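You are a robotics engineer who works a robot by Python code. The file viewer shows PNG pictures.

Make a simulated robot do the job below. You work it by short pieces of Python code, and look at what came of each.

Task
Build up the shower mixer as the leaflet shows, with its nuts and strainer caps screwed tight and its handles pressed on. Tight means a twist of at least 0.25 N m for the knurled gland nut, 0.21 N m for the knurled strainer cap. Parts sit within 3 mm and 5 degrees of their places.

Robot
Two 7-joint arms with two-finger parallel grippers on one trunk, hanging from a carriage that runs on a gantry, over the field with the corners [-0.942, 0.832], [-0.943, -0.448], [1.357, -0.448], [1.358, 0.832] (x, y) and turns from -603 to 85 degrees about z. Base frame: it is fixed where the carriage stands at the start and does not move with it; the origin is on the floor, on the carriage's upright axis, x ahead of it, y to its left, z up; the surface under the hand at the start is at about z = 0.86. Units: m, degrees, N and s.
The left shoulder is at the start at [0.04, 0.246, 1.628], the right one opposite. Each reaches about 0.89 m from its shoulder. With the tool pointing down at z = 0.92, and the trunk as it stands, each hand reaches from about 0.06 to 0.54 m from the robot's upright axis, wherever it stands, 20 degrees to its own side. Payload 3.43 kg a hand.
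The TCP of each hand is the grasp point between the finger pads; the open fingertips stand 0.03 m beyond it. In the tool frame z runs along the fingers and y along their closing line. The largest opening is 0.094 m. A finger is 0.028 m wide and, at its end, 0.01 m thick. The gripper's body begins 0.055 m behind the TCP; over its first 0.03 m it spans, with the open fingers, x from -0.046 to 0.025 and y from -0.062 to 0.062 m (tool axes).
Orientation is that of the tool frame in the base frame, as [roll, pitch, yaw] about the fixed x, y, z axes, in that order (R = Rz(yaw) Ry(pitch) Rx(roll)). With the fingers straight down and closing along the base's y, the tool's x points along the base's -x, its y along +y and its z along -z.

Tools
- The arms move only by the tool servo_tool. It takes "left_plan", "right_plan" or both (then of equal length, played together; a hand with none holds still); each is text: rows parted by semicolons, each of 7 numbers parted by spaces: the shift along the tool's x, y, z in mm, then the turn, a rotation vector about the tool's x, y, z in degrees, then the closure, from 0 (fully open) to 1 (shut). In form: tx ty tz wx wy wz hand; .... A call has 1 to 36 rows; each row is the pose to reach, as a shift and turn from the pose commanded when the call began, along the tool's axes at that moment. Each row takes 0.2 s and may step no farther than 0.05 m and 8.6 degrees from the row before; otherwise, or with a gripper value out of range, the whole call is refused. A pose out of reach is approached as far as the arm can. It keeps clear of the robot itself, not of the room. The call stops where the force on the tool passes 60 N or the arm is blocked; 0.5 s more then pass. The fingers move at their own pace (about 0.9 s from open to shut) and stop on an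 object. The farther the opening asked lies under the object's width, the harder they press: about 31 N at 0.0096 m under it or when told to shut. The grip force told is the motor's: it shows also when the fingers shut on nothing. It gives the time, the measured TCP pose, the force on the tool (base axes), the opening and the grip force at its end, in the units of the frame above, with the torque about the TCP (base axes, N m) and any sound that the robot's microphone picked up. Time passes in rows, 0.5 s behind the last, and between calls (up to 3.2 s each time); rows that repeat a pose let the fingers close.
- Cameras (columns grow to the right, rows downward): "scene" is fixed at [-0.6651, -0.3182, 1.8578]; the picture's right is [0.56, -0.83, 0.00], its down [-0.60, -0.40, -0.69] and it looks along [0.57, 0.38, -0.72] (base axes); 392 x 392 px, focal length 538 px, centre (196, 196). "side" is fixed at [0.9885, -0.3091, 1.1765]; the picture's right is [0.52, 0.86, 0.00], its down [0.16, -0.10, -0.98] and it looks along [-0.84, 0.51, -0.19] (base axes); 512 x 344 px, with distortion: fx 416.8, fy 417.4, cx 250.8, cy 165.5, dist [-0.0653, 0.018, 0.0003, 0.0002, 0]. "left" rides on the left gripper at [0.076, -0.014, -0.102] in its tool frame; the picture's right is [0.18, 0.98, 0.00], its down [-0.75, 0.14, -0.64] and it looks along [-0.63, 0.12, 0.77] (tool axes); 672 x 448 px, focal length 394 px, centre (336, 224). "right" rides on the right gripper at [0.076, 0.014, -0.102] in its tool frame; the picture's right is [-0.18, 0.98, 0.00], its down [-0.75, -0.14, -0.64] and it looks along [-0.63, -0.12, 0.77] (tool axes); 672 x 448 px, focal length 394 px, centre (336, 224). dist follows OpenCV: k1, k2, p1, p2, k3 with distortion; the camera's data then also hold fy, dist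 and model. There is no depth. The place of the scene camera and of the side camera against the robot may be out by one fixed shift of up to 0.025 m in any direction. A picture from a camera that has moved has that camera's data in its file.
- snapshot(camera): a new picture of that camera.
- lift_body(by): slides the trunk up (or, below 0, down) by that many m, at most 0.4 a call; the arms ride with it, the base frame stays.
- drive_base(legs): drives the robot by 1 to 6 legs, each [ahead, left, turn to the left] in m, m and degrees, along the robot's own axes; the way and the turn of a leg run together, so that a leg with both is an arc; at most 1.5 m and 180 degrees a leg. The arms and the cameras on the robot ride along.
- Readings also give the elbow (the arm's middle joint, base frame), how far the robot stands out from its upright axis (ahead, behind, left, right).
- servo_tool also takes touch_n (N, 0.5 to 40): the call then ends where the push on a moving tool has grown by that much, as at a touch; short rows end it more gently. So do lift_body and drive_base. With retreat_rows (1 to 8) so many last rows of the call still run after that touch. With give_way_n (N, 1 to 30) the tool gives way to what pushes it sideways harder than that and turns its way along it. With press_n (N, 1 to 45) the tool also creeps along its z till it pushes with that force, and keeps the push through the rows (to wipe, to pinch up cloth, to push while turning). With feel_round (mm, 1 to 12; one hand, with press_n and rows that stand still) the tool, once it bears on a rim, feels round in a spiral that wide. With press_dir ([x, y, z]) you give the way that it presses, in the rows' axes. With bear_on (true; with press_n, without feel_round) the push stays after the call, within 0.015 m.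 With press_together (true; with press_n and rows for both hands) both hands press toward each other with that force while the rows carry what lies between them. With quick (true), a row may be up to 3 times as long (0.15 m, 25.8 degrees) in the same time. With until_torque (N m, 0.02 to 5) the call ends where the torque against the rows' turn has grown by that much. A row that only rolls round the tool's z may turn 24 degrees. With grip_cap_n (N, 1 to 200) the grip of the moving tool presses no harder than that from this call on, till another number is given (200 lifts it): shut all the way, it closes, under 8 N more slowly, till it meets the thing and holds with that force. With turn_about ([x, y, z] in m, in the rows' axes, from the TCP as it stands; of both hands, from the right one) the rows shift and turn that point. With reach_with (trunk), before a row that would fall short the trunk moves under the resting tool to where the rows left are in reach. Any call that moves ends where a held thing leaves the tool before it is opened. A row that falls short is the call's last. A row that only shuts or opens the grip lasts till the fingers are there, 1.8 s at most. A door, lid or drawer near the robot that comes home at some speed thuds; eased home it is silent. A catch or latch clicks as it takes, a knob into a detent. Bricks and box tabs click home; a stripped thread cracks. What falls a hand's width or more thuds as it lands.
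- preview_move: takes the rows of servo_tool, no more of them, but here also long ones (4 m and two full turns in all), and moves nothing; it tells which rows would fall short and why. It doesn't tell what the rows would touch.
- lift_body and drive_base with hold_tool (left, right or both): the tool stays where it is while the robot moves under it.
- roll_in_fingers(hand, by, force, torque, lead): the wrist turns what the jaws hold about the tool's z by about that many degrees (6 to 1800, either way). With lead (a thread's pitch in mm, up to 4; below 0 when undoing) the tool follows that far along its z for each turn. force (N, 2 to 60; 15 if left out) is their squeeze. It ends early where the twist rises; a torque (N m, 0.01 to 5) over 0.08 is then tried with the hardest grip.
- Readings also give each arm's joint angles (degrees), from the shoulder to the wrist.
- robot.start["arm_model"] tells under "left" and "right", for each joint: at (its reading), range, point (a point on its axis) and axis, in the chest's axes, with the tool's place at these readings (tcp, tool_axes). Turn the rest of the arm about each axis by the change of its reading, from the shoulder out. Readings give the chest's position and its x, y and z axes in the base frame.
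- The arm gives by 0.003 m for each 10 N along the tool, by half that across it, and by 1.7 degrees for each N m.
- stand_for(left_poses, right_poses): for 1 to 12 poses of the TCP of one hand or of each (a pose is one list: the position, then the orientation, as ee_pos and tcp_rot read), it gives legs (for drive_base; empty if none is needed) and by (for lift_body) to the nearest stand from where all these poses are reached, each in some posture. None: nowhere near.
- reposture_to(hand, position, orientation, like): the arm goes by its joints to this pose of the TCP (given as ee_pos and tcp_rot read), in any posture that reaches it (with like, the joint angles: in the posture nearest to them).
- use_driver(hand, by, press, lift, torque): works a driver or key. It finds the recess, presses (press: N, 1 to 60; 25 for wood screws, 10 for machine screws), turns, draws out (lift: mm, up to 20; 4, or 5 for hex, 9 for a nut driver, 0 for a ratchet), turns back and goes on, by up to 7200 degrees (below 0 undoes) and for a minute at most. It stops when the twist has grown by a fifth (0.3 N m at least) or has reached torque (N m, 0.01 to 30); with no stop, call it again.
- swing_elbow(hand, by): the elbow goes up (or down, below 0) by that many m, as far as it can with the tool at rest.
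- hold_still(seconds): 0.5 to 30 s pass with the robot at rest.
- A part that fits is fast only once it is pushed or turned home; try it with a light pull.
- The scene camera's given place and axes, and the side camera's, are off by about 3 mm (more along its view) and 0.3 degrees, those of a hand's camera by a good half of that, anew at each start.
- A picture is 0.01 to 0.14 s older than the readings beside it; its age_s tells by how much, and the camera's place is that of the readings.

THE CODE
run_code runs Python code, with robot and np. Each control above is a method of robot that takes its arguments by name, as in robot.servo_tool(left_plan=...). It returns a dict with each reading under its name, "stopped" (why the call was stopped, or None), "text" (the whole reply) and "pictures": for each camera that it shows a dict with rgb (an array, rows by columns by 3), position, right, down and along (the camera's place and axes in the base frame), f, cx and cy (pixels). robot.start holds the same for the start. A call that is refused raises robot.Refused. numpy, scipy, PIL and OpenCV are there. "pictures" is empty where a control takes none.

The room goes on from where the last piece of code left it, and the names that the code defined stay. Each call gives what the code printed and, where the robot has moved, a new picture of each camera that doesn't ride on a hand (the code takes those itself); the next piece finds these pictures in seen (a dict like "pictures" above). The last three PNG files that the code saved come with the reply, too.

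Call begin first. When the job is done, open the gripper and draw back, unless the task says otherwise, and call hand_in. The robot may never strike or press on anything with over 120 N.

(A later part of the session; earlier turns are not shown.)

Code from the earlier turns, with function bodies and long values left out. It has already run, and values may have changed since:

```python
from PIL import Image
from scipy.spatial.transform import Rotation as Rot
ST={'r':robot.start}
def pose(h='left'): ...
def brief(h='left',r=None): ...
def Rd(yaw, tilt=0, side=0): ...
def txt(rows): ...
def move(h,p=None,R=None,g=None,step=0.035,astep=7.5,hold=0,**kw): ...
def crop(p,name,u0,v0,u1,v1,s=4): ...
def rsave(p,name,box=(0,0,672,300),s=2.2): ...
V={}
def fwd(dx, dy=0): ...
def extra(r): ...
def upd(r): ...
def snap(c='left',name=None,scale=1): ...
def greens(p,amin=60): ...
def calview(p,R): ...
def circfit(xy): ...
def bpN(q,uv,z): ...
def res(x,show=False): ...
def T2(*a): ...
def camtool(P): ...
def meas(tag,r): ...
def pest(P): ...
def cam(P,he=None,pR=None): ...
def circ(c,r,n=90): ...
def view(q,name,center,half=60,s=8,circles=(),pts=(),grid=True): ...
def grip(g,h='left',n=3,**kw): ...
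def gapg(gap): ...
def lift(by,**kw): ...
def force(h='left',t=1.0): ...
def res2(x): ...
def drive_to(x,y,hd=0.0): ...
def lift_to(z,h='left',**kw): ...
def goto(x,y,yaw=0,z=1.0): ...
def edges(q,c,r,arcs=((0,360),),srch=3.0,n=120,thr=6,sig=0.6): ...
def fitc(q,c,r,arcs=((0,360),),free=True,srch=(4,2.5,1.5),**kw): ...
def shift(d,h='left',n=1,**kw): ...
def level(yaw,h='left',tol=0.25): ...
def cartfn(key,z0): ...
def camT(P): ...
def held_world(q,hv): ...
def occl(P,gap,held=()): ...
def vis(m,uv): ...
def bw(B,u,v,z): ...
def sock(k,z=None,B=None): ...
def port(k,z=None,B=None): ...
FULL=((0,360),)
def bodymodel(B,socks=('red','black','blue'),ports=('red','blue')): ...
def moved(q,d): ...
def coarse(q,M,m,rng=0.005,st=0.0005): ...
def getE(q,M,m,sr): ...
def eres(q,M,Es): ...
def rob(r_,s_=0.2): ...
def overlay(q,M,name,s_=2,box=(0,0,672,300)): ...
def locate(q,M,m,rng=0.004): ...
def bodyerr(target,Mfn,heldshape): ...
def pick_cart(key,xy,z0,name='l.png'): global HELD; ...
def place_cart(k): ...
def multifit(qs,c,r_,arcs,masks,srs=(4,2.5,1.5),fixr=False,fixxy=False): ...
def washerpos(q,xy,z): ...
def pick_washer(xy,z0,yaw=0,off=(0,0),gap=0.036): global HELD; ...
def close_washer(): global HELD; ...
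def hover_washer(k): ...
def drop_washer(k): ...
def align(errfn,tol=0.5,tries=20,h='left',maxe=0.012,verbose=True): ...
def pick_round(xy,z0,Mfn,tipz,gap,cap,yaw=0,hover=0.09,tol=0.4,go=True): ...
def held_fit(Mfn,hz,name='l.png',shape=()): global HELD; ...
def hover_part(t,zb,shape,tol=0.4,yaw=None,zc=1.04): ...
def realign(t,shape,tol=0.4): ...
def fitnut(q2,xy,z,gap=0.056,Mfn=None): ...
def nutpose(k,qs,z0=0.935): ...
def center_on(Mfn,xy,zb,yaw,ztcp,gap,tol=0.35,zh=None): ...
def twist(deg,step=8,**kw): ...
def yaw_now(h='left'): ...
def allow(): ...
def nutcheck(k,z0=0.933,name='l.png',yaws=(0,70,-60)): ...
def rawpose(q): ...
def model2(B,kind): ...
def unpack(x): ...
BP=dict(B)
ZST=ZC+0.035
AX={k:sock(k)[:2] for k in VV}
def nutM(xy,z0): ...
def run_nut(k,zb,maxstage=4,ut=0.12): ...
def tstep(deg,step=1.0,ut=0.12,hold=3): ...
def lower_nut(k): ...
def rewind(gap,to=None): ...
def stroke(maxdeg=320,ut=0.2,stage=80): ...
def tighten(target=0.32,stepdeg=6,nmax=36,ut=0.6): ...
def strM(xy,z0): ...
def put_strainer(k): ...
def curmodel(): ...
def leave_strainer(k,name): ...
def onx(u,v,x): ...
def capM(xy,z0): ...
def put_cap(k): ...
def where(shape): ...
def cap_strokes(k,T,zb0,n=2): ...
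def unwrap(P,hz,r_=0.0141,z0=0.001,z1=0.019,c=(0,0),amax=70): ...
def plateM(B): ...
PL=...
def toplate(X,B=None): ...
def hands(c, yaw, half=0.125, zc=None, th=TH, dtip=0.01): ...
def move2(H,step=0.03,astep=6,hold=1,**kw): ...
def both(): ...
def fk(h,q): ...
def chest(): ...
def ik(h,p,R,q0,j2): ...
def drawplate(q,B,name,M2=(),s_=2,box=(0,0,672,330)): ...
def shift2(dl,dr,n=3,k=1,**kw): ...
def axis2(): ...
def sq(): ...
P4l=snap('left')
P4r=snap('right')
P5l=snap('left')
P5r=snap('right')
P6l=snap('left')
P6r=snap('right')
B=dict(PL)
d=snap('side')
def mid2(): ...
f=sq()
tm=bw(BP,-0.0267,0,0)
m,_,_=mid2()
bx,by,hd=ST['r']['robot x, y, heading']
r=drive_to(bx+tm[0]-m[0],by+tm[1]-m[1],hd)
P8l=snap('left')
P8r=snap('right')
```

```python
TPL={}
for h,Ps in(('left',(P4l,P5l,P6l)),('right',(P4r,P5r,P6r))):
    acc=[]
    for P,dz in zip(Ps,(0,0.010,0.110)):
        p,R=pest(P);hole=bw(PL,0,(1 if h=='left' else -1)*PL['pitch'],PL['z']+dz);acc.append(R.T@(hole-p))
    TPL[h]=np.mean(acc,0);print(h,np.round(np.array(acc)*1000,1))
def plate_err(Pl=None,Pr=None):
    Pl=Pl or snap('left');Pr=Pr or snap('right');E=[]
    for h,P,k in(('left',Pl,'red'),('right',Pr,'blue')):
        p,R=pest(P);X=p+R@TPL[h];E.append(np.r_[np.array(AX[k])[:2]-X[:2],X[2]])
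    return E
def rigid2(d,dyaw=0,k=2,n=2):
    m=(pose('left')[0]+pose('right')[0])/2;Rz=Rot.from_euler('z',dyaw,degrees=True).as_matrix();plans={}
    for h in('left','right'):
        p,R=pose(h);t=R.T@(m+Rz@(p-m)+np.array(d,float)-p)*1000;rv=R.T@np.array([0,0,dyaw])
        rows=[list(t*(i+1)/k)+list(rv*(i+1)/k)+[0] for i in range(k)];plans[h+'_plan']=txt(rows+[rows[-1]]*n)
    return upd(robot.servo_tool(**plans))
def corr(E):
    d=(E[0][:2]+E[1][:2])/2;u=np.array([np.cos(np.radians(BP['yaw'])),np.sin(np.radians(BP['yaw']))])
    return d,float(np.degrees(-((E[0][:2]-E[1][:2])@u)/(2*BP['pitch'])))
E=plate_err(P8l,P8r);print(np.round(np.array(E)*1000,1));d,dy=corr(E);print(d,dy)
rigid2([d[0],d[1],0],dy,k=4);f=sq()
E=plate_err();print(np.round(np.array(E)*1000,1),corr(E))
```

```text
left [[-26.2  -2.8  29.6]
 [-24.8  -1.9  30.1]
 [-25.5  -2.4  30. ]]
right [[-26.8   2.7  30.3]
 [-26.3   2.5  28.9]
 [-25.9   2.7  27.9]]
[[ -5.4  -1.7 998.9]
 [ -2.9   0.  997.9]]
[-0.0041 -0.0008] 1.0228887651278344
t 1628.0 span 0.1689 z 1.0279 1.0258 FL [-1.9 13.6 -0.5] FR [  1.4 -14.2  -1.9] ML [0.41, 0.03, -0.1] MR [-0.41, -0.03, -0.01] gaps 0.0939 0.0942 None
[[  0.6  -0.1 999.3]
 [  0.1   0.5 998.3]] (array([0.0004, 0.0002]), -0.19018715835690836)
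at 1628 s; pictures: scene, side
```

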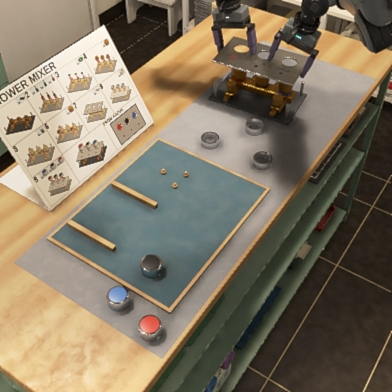

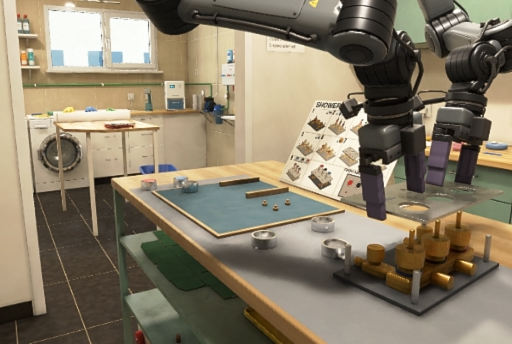

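```python
r=lift(-0.030);sq()
r=lift(-0.026);sq()
P9l=snap('left');P9r=snap('right');E=plate_err(P9l,P9r);print(np.round(np.array(E)*1000,1),corr(E),r['left_elbow'])
def stemM(k): return [(np.r_[AX[k][:2],ZST],0.004,FULL),(np.r_[AX[k][:2],0.9321],0.0209,FULL),(np.r_[AX[k][:2],0.9321],0.0053,FULL)]
def holeM(h,P):
    p,R=pest(P);return [(p+R@TPL[h],PL['rh'],FULL)]
overlay(cam(P9l),stemM('red')+stemM('black')+holeM('left',P9l),'l.png',4,(90,90,400,290))
overlay(cam(P9r),stemM('blue')+stemM('black')+holeM('right',P9r),'r.png',4,(272,90,582,290))
snap('side','d.png',2)
```

```text
t 1629.0 span 0.1678 z 0.9976 0.9961 FL [-1.4 13.9 -0.9] FR [  1.6 -12.6  -1.5] ML [0.4, 0.01, -0.05] MR [-0.41, 0.0, 0.04] gaps 0.0939 0.0942 None
t 1629.9 span 0.1690 z 0.9717 0.9696 FL [-1.8 13.4 -0.8] FR [  1.6 -13.2  -0.9] ML [0.44, -0.04, -0.09] MR [-0.38, 0.0, 0.03] gaps 0.0939 0.0942 None
[[  0.5  -0.8 943.4]
 [  0.3   0.6 942.4]] (array([ 0.0004, -0.0001]), -0.04575482619658102) [0.3462, 0.6598, 1.2471]
at 1630 s; pictures: scene, side, l.png, r.png, d.png
```

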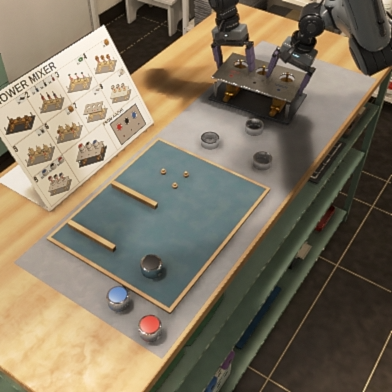

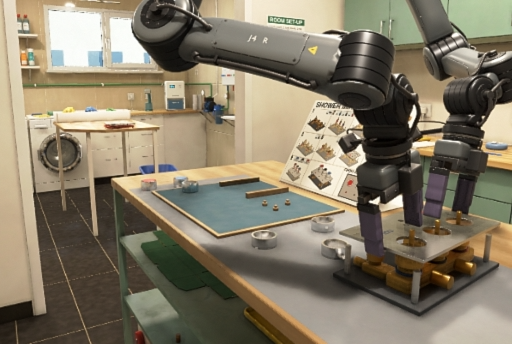

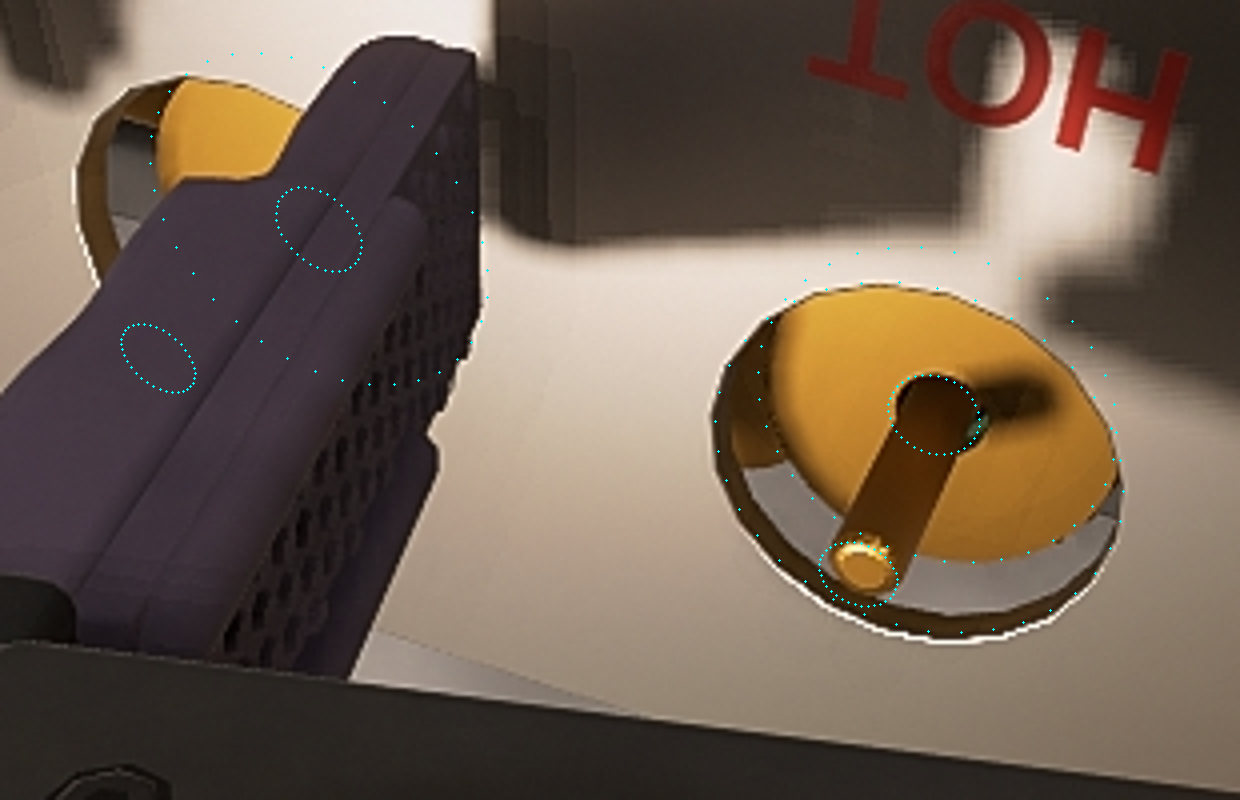

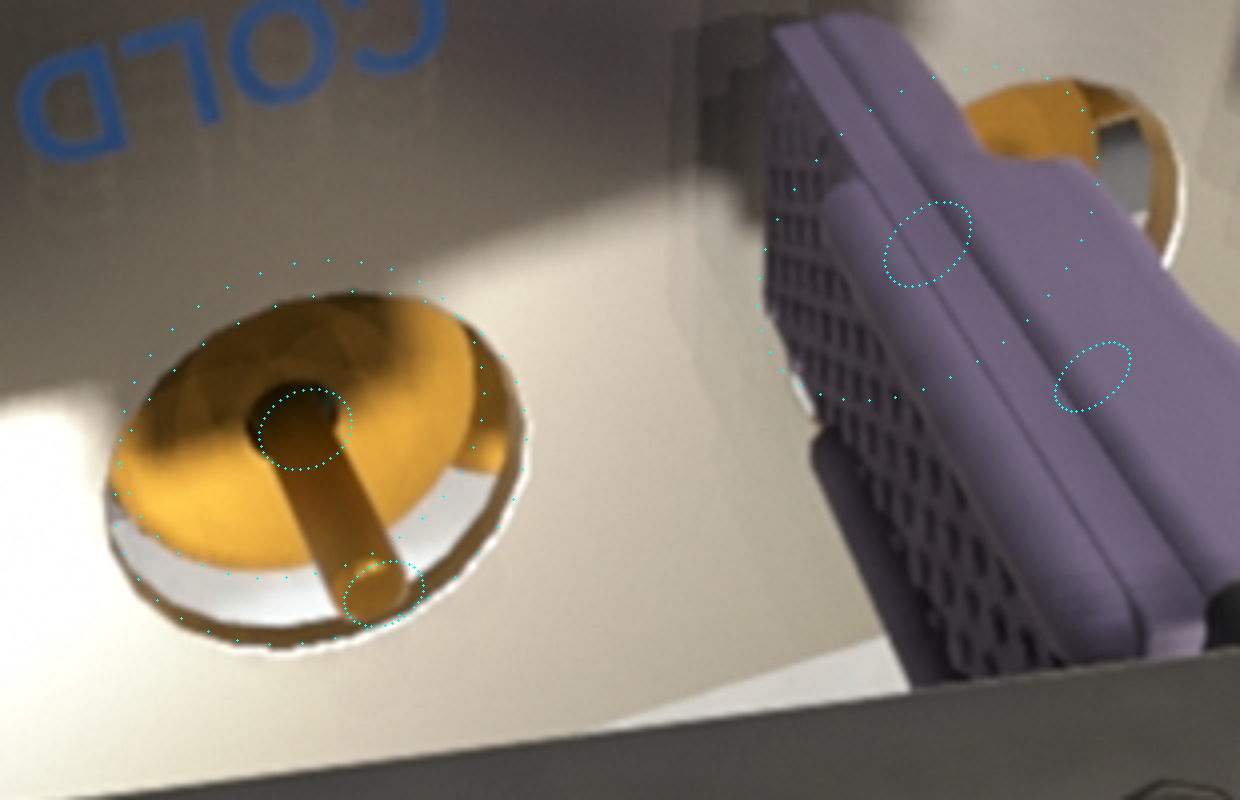

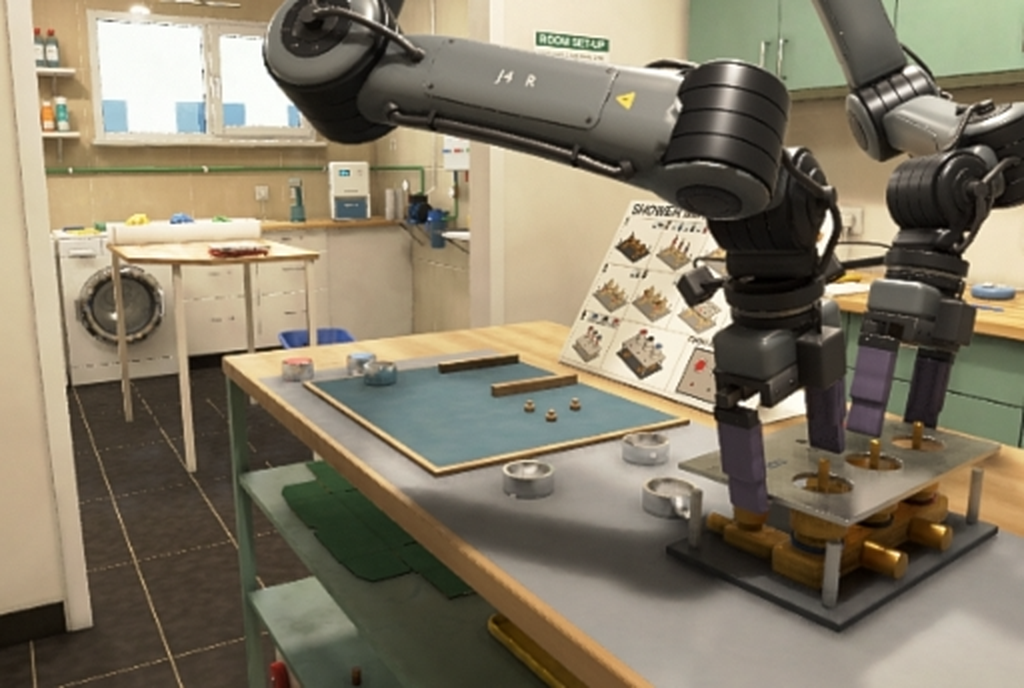

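```python
def fz2():
    force('left',0.6);r=ST['r'];return r['left_wrist_force'][2]+r['right_wrist_force'][2]
f0=fz2();print(f0)
for dz in(0.005,0.003,0.003,0.003,0.002):
    r=lift(-dz);f=fz2();sq();print('fz',round(f,1))
    if f>f0+3 or r['stopped']: break
P10l=snap('left');P10r=snap('right');E=plate_err(P10l,P10r);print(np.round(np.array(E)*1000,1),corr(E))
overlay(cam(P10l),stemM('red')+stemM('black')+holeM('left',P10l),'l.png',4,(90,90,400,290))
overlay(cam(P10r),stemM('blue')+stemM('black')+holeM('right',P10r),'r.png',4,(272,90,582,290))
d=snap('side');Image.fromarray(d['rgb']).crop((320,180,512,320)).resize((1152,840),Image.BICUBIC).save('d.png')
```

```text
-1.4
t 1631.9 span 0.1688 z 0.9666 0.9633 FL [-2.3 13.8 -0.4] FR [  2.6 -14.4  -1.1] ML [0.41, 0.03, -0.06] MR [-0.4, -0.01, 0.04] gaps 0.0939 0.0942 None
fz -1.5
t 1633.2 span 0.1677 z 0.9632 0.9621 FL [-1.7 14.5 -1.6] FR [  2.  -14.4  -1.2] ML [0.44, 0.06, -0.09] MR [-0.43, -0.04, 0.03] gaps 0.0939 0.0942 None
fz -2.8
t 1634.6 span 0.1675 z 0.9592 0.9563 FL [-0.9 13.6 -0.7] FR [  1.6 -13.9  -2. ] ML [0.43, 0.09, -0.05] MR [-0.44, -0.02, -0.01] gaps 0.0939 0.0942 None
fz -2.7
t 1636.0 span 0.1684 z 0.9563 0.9562 FL [-1.5 13.8 -1.3] FR [  1.2 -13.2  -2.1] ML [0.4, 0.03, -0.07] MR [-0.4, -0.05, 0.01] gaps 0.0939 0.0942 None
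fz -3.4
t 1637.2 span 0.1689 z 0.9551 0.9536 FL [-1.9 12.7 -0.8] FR [  2.2 -13.1  -0.6] ML [0.39, 0.04, -0.04] MR [-0.37, -0.05, 0.01] gaps 0.0939 0.0942 None
fz -1.4
[[  1.2   0.1 926.3]
 [  0.5   0.2 925.7]] (array([0.0008, 0.0002]), -0.25141983648984445)
at 1637 s; pictures: scene, side, l.png, r.png, d.png
```

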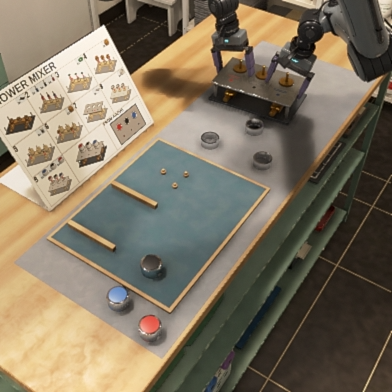

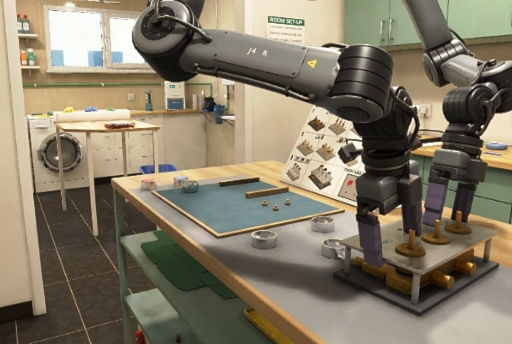

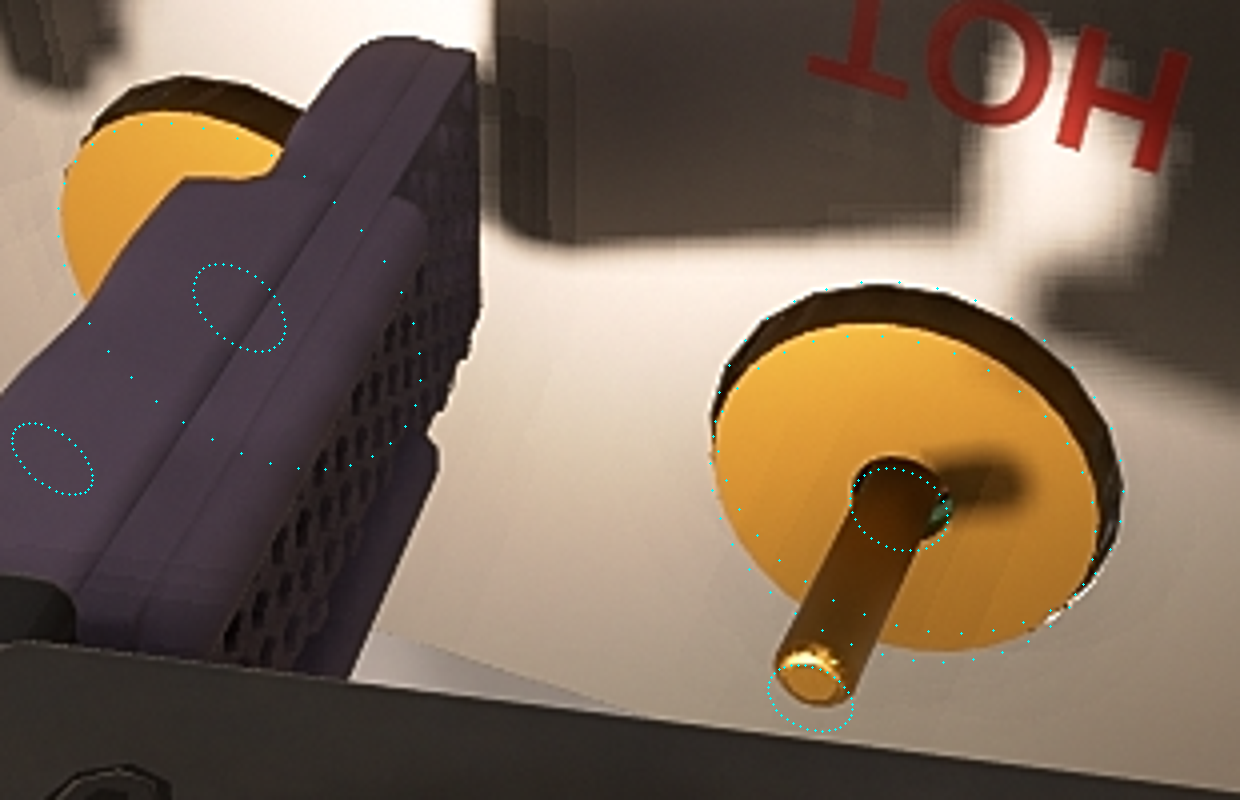

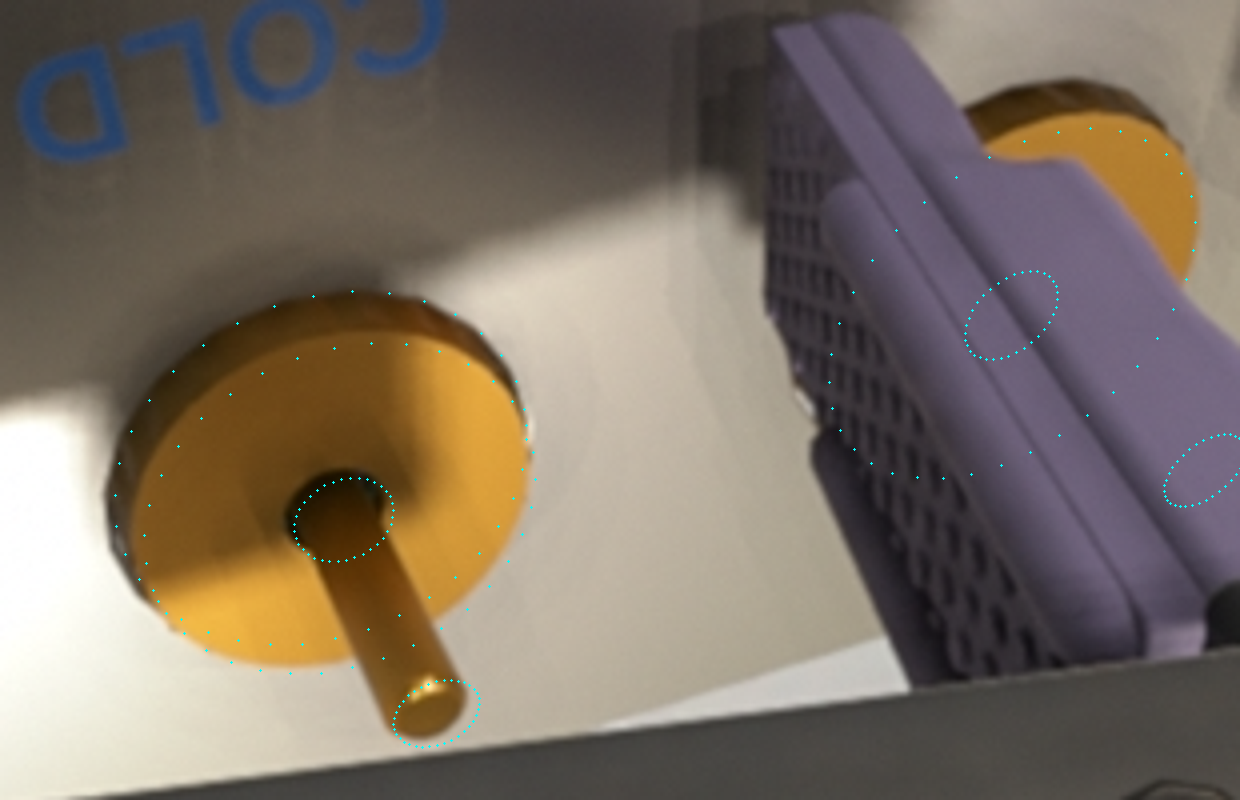

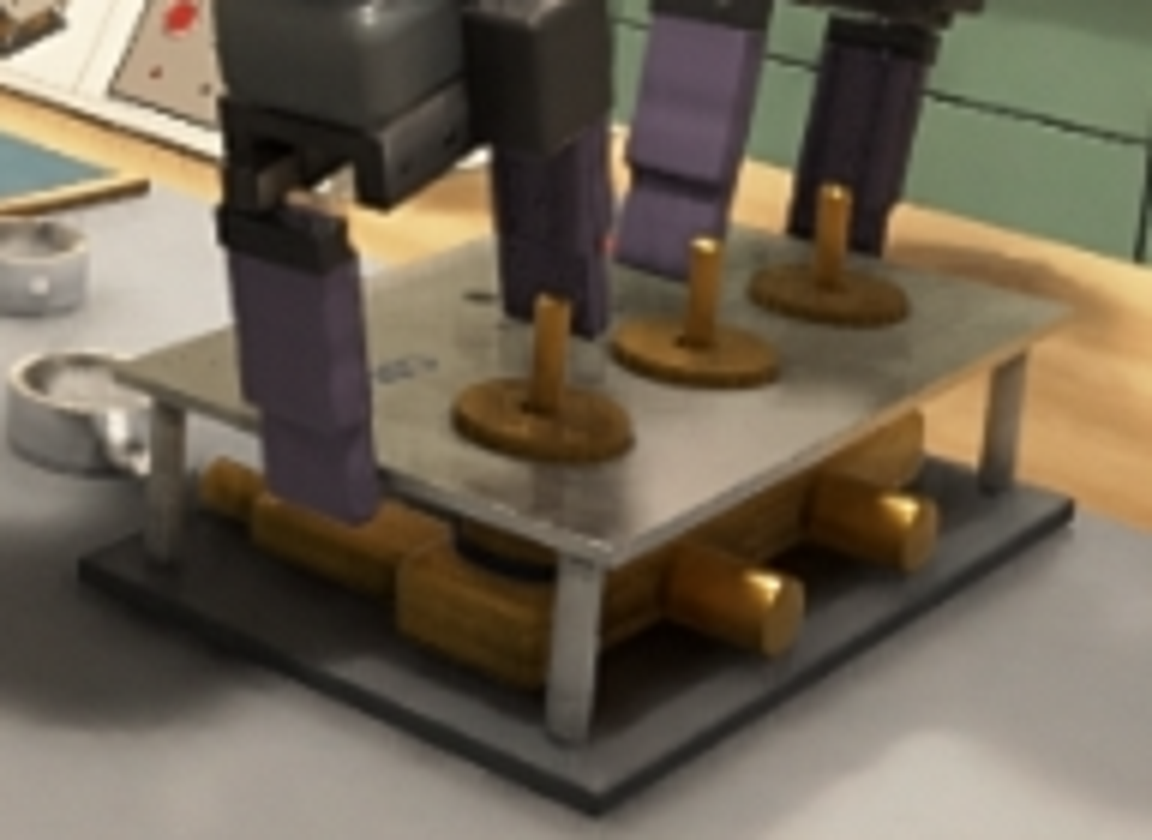

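```python
for i in range(6):
    r=lift(-0.001);f=fz2();sq();print('fz',round(f,1))
    if f>1.0 or r['stopped']: break
P11l=snap('left');P11r=snap('right');E=plate_err(P11l,P11r);print(np.round(np.array(E)*1000,1),corr(E))
overlay(cam(P11l),stemM('red')+stemM('black')+holeM('left',P11l),'l.png',4,(90,90,400,290))
d=snap('side');Image.fromarray(d['rgb']).crop((320,180,512,320)).resize((1152,840),Image.BICUBIC).save('d.png')
```

```text
t 1638.4 span 0.1667 z 0.9541 0.9529 FL [-1.3 14.4 -0.4] FR [  2.2 -14.6  -1. ] ML [0.4, 0.08, -0.07] MR [-0.44, -0.05, 0.05] gaps 0.0939 0.0942 None
fz -1.4
t 1639.6 span 0.1685 z 0.9522 0.9525 FL [-2.2 14.2 -0.3] FR [  0.8 -13.4   2. ] ML [0.41, 0.07, -0.05] MR [-0.44, 0.04, 0.01] gaps 0.0939 0.0941 None
fz 1.7
[[  0.5  -0.3 923.9]
 [  0.3  -0.1 924.7]] (array([ 0.0004, -0.0002]), -0.06921655653981172)
at 1640 s; pictures: scene, side, l.png, d.png
```

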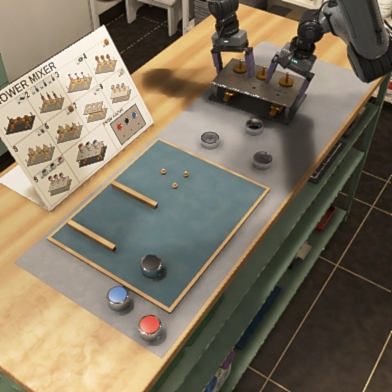

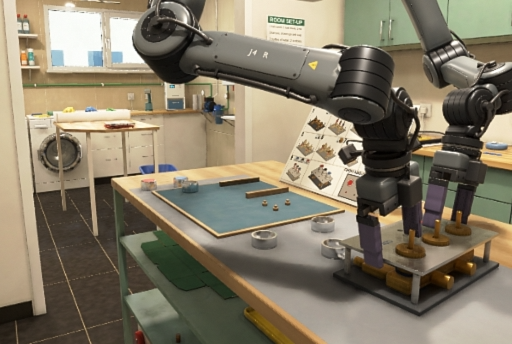

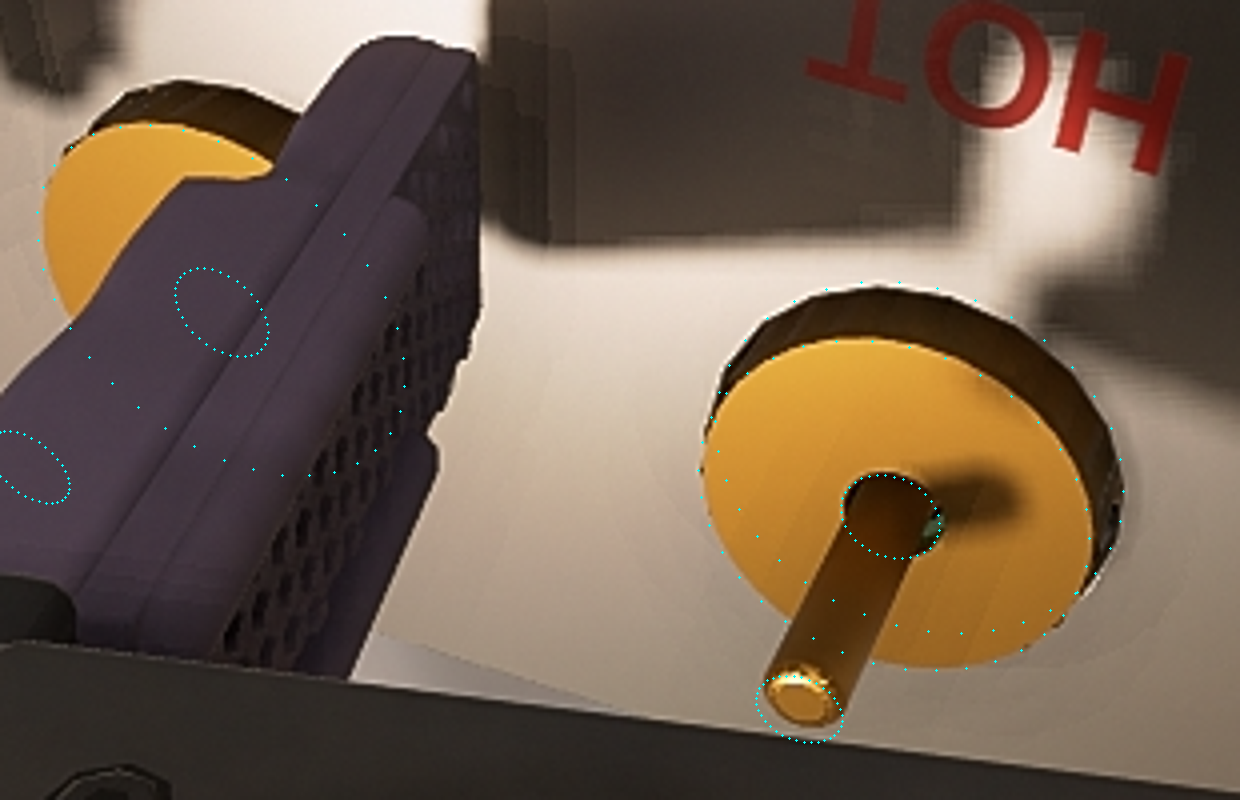

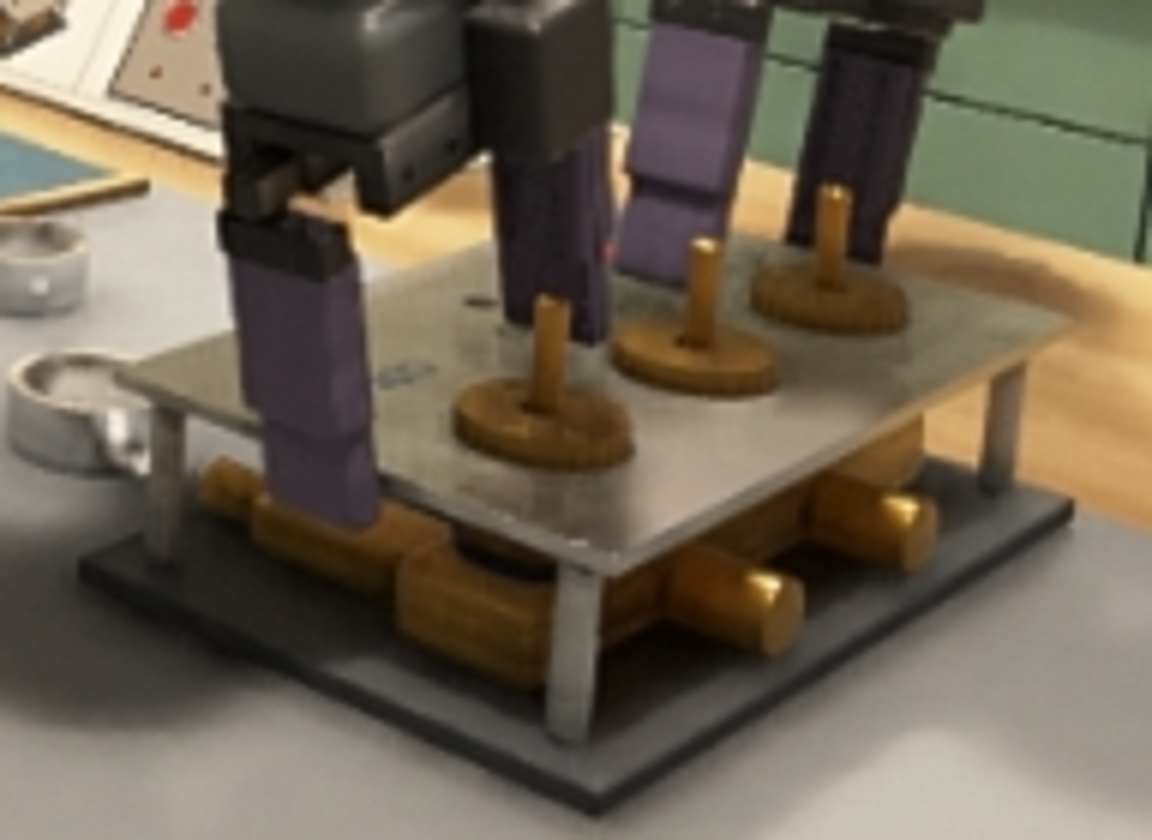

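```python
a=np.array([-np.sin(np.radians(BP['yaw'])),np.cos(np.radians(BP['yaw'])),0])
lift(-0.0005)
shift2(a*0.009,-a*0.009,k=6);sq()
shift2(a*0.009,-a*0.009,k=2);sq()
r=lift(0.06,touch_n=5);sq()
P12l=snap('left');P12r=snap('right')
PT=dict(PL);PT.update(x=BP['x'],y=BP['y'],yaw=BP['yaw'],z=0.9252)
drawplate(cam(P12l),PT,'l.png',stemM('red')+stemM('black'));drawplate(cam(P12r),PT,'r.png',stemM('blue')+stemM('black'))
d=snap('side');Image.fromarray(d['rgb']).crop((320,180,512,320)).resize((1152,840),Image.BICUBIC).save('d.png')
```

```text
t 1642.0 span 0.1727 z 0.9536 0.9511 FL [-0.2 -0.3  0.5] FR [-1.   0.9 -0.1] ML [0.0, -0.02, 0.01] MR [0.01, 0.0, 0.01] gaps 0.0934 0.0941 None
t 1643.1 span 0.1913 z 0.9529 0.9515 FL [-0.3  0.3 -0.3] FR [ 0.3  0.9 -0.3] ML [0.0, 0.0, -0.01] MR [-0.01, -0.02, -0.03] gaps 0.0934 0.0941 None
t 1647.3 span 0.1898 z 1.0135 1.0109 FL [-1.1  0.6 -0.7] FR [0.2 0.  0.1] ML [0.05, 0.0, 0.02] MR [0.02, 0.02, 0.04] gaps 0.0934 0.0941 None
at 1647 s; pictures: scene, side, l.png, r.png, d.png
```

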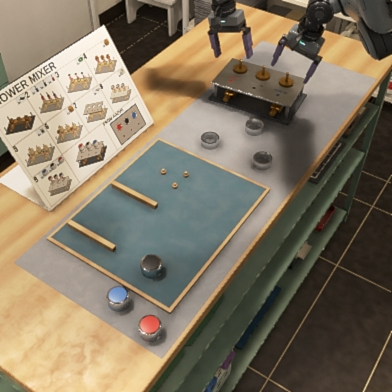

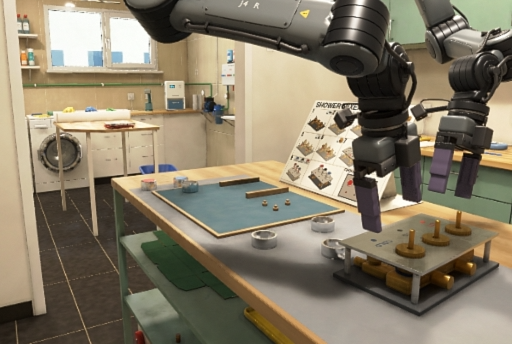

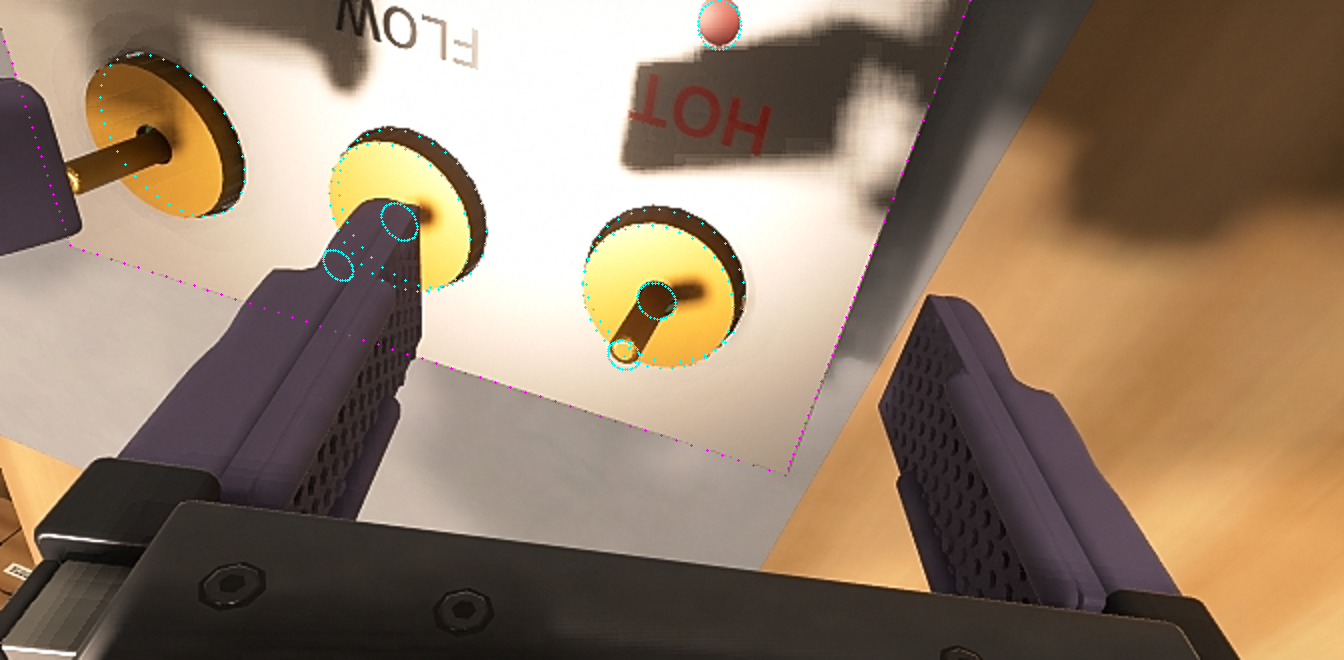

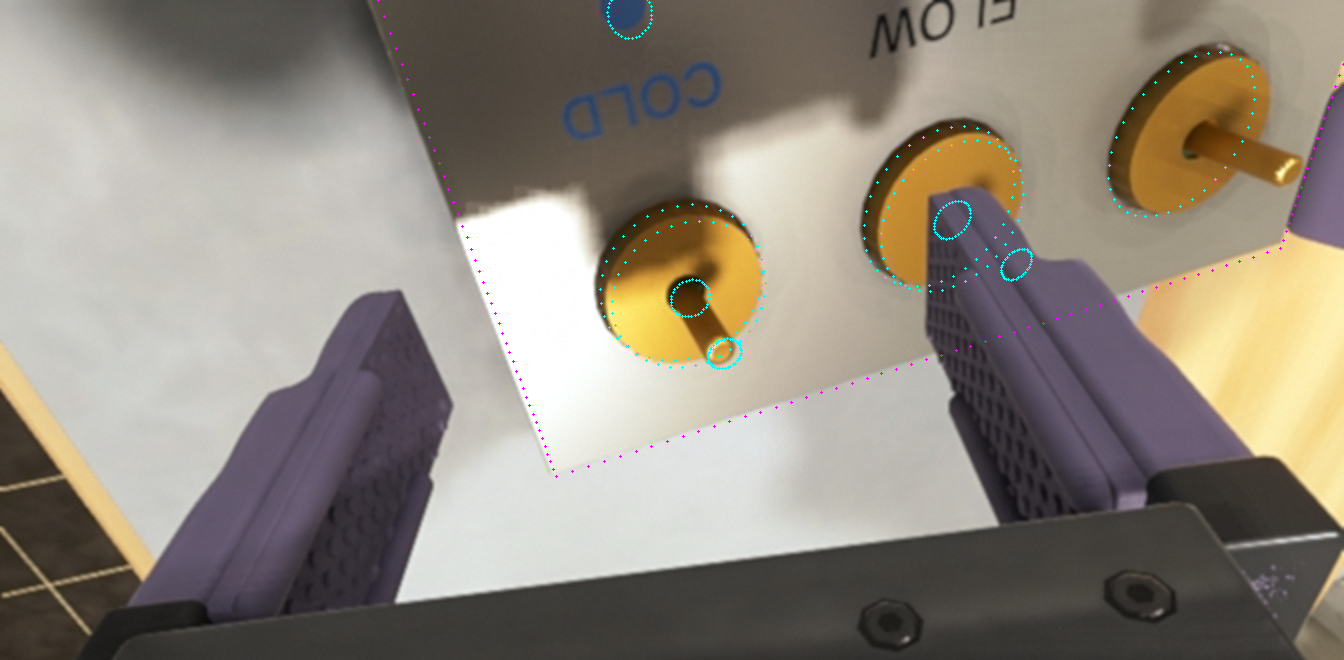

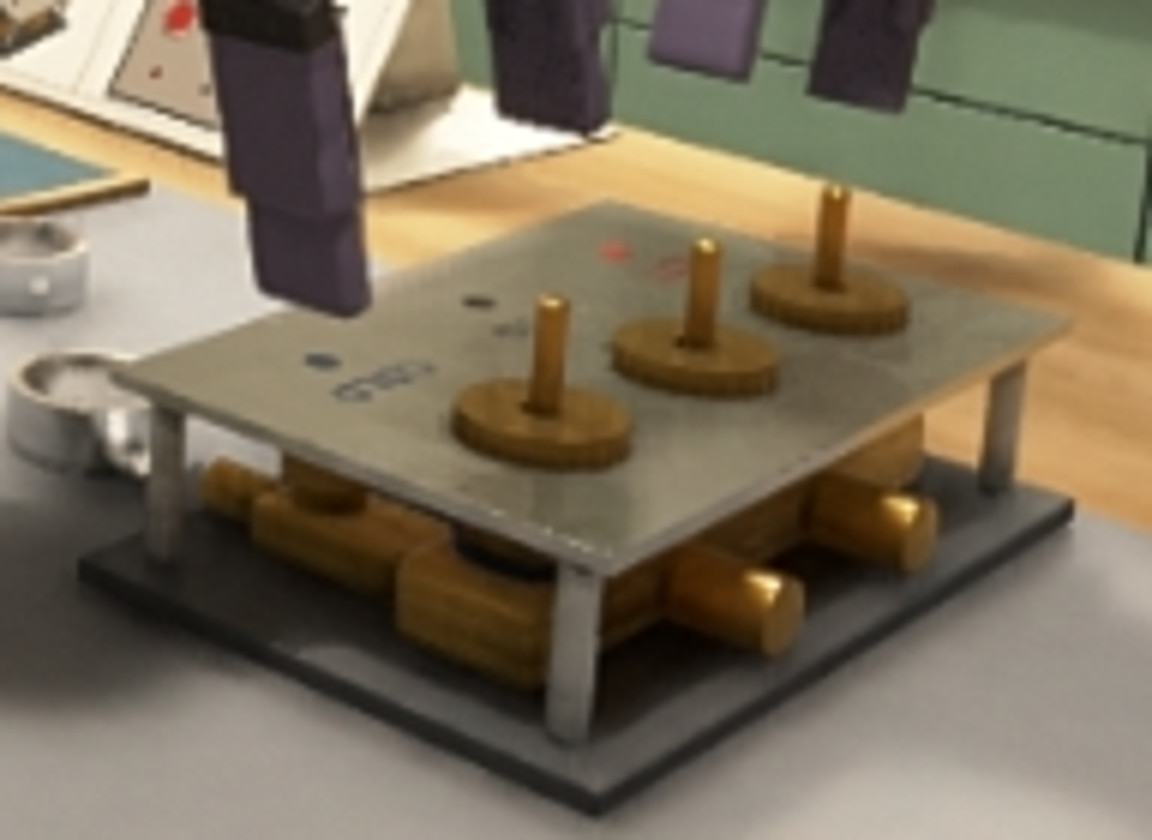

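```python
r=lift(0.03)
bx,by,hd=ST['r']['robot x, y, heading']
move('right',[bx+0.28,by-0.30,1.15],Rd(0,0,0),hold=1)
move('left',[bx+0.33,by+0.24,1.06],Rd(0),hold=1)
both();r=ST['r'];print(r['left_joint angles'],r['right_joint angles'],r['left_elbow'],r['trunk travel left (down, up)'])
```

```text
t 1651.9 left [0.546, 0.5448, 1.0608] [179.9, 0.0, 179.7] F [-0.5, -0.1, -0.1] M [0.04, 0.04, 0.02] gap 0.0934 gf 0.0 stop None {}
t 1651.9 right [0.4983, 0.0014, 1.1524] [-179.9, -0.4, 180.0] F [0.7, 0.4, 0.0] M [0.0, -0.03, 0.0] gap 0.0941 gf 0.0 stop None {}
[17.9, 41.1, -48.8, 97.8, -75.7, -48.4, 119.2] [26.7, 65.7, -60.3, 122.6, -75.6, -34.5, 136.9] [0.3494, 0.7567, 1.3727] [-0.777, 0.004]
at 1652 s; pictures: scene, side
```

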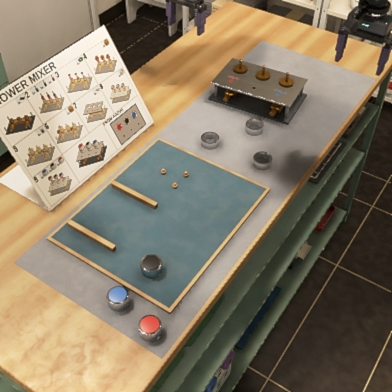

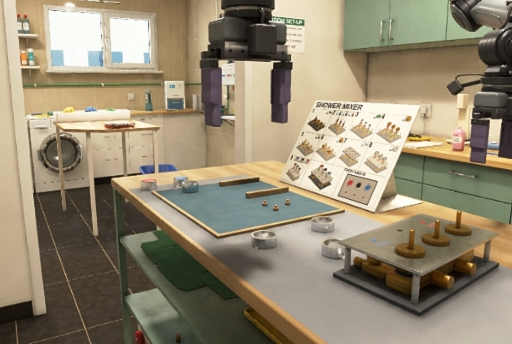

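```python
r=upd(robot.swing_elbow(hand='left',by=-0.045));r=upd(robot.swing_elbow(hand='right',by=-0.12))
print(r['left_joint angles'],r['right_joint angles'],r['left_elbow'],r['right_elbow'],r['stands out'])
goto(0.40,0.22,0,1.04);V['sl0']=snap('left','l0.png',2)
goto(0.313,0.3055,0,1.04);lift_to(0.96);V['sl1']=snap('left','l1.png',2)
brief()
```

```text
>> right hand out of reach, approached as far as the arm can: row 1
[8.0, 33.3, -31.3, 96.0, -82.4, -57.0, 111.6] [11.8, 60.5, -41.0, 121.5, -83.5, -38.1, 134.2] [0.3161, 0.7277, 1.3383] [0.332, -0.2274, 1.4488] [0.415, 0.094, 0.501, 0.614]
t 1660.4 left [0.3131, 0.3043, 0.9596] [179.8, 0.2, -179.9] F [0.3, 0.2, -0.6] M [0.01, 0.03, 0.02] gap 0.0934 gf 0.0 stop None {}
at 1660 s; pictures: scene, side, l0.png, l1.png
```

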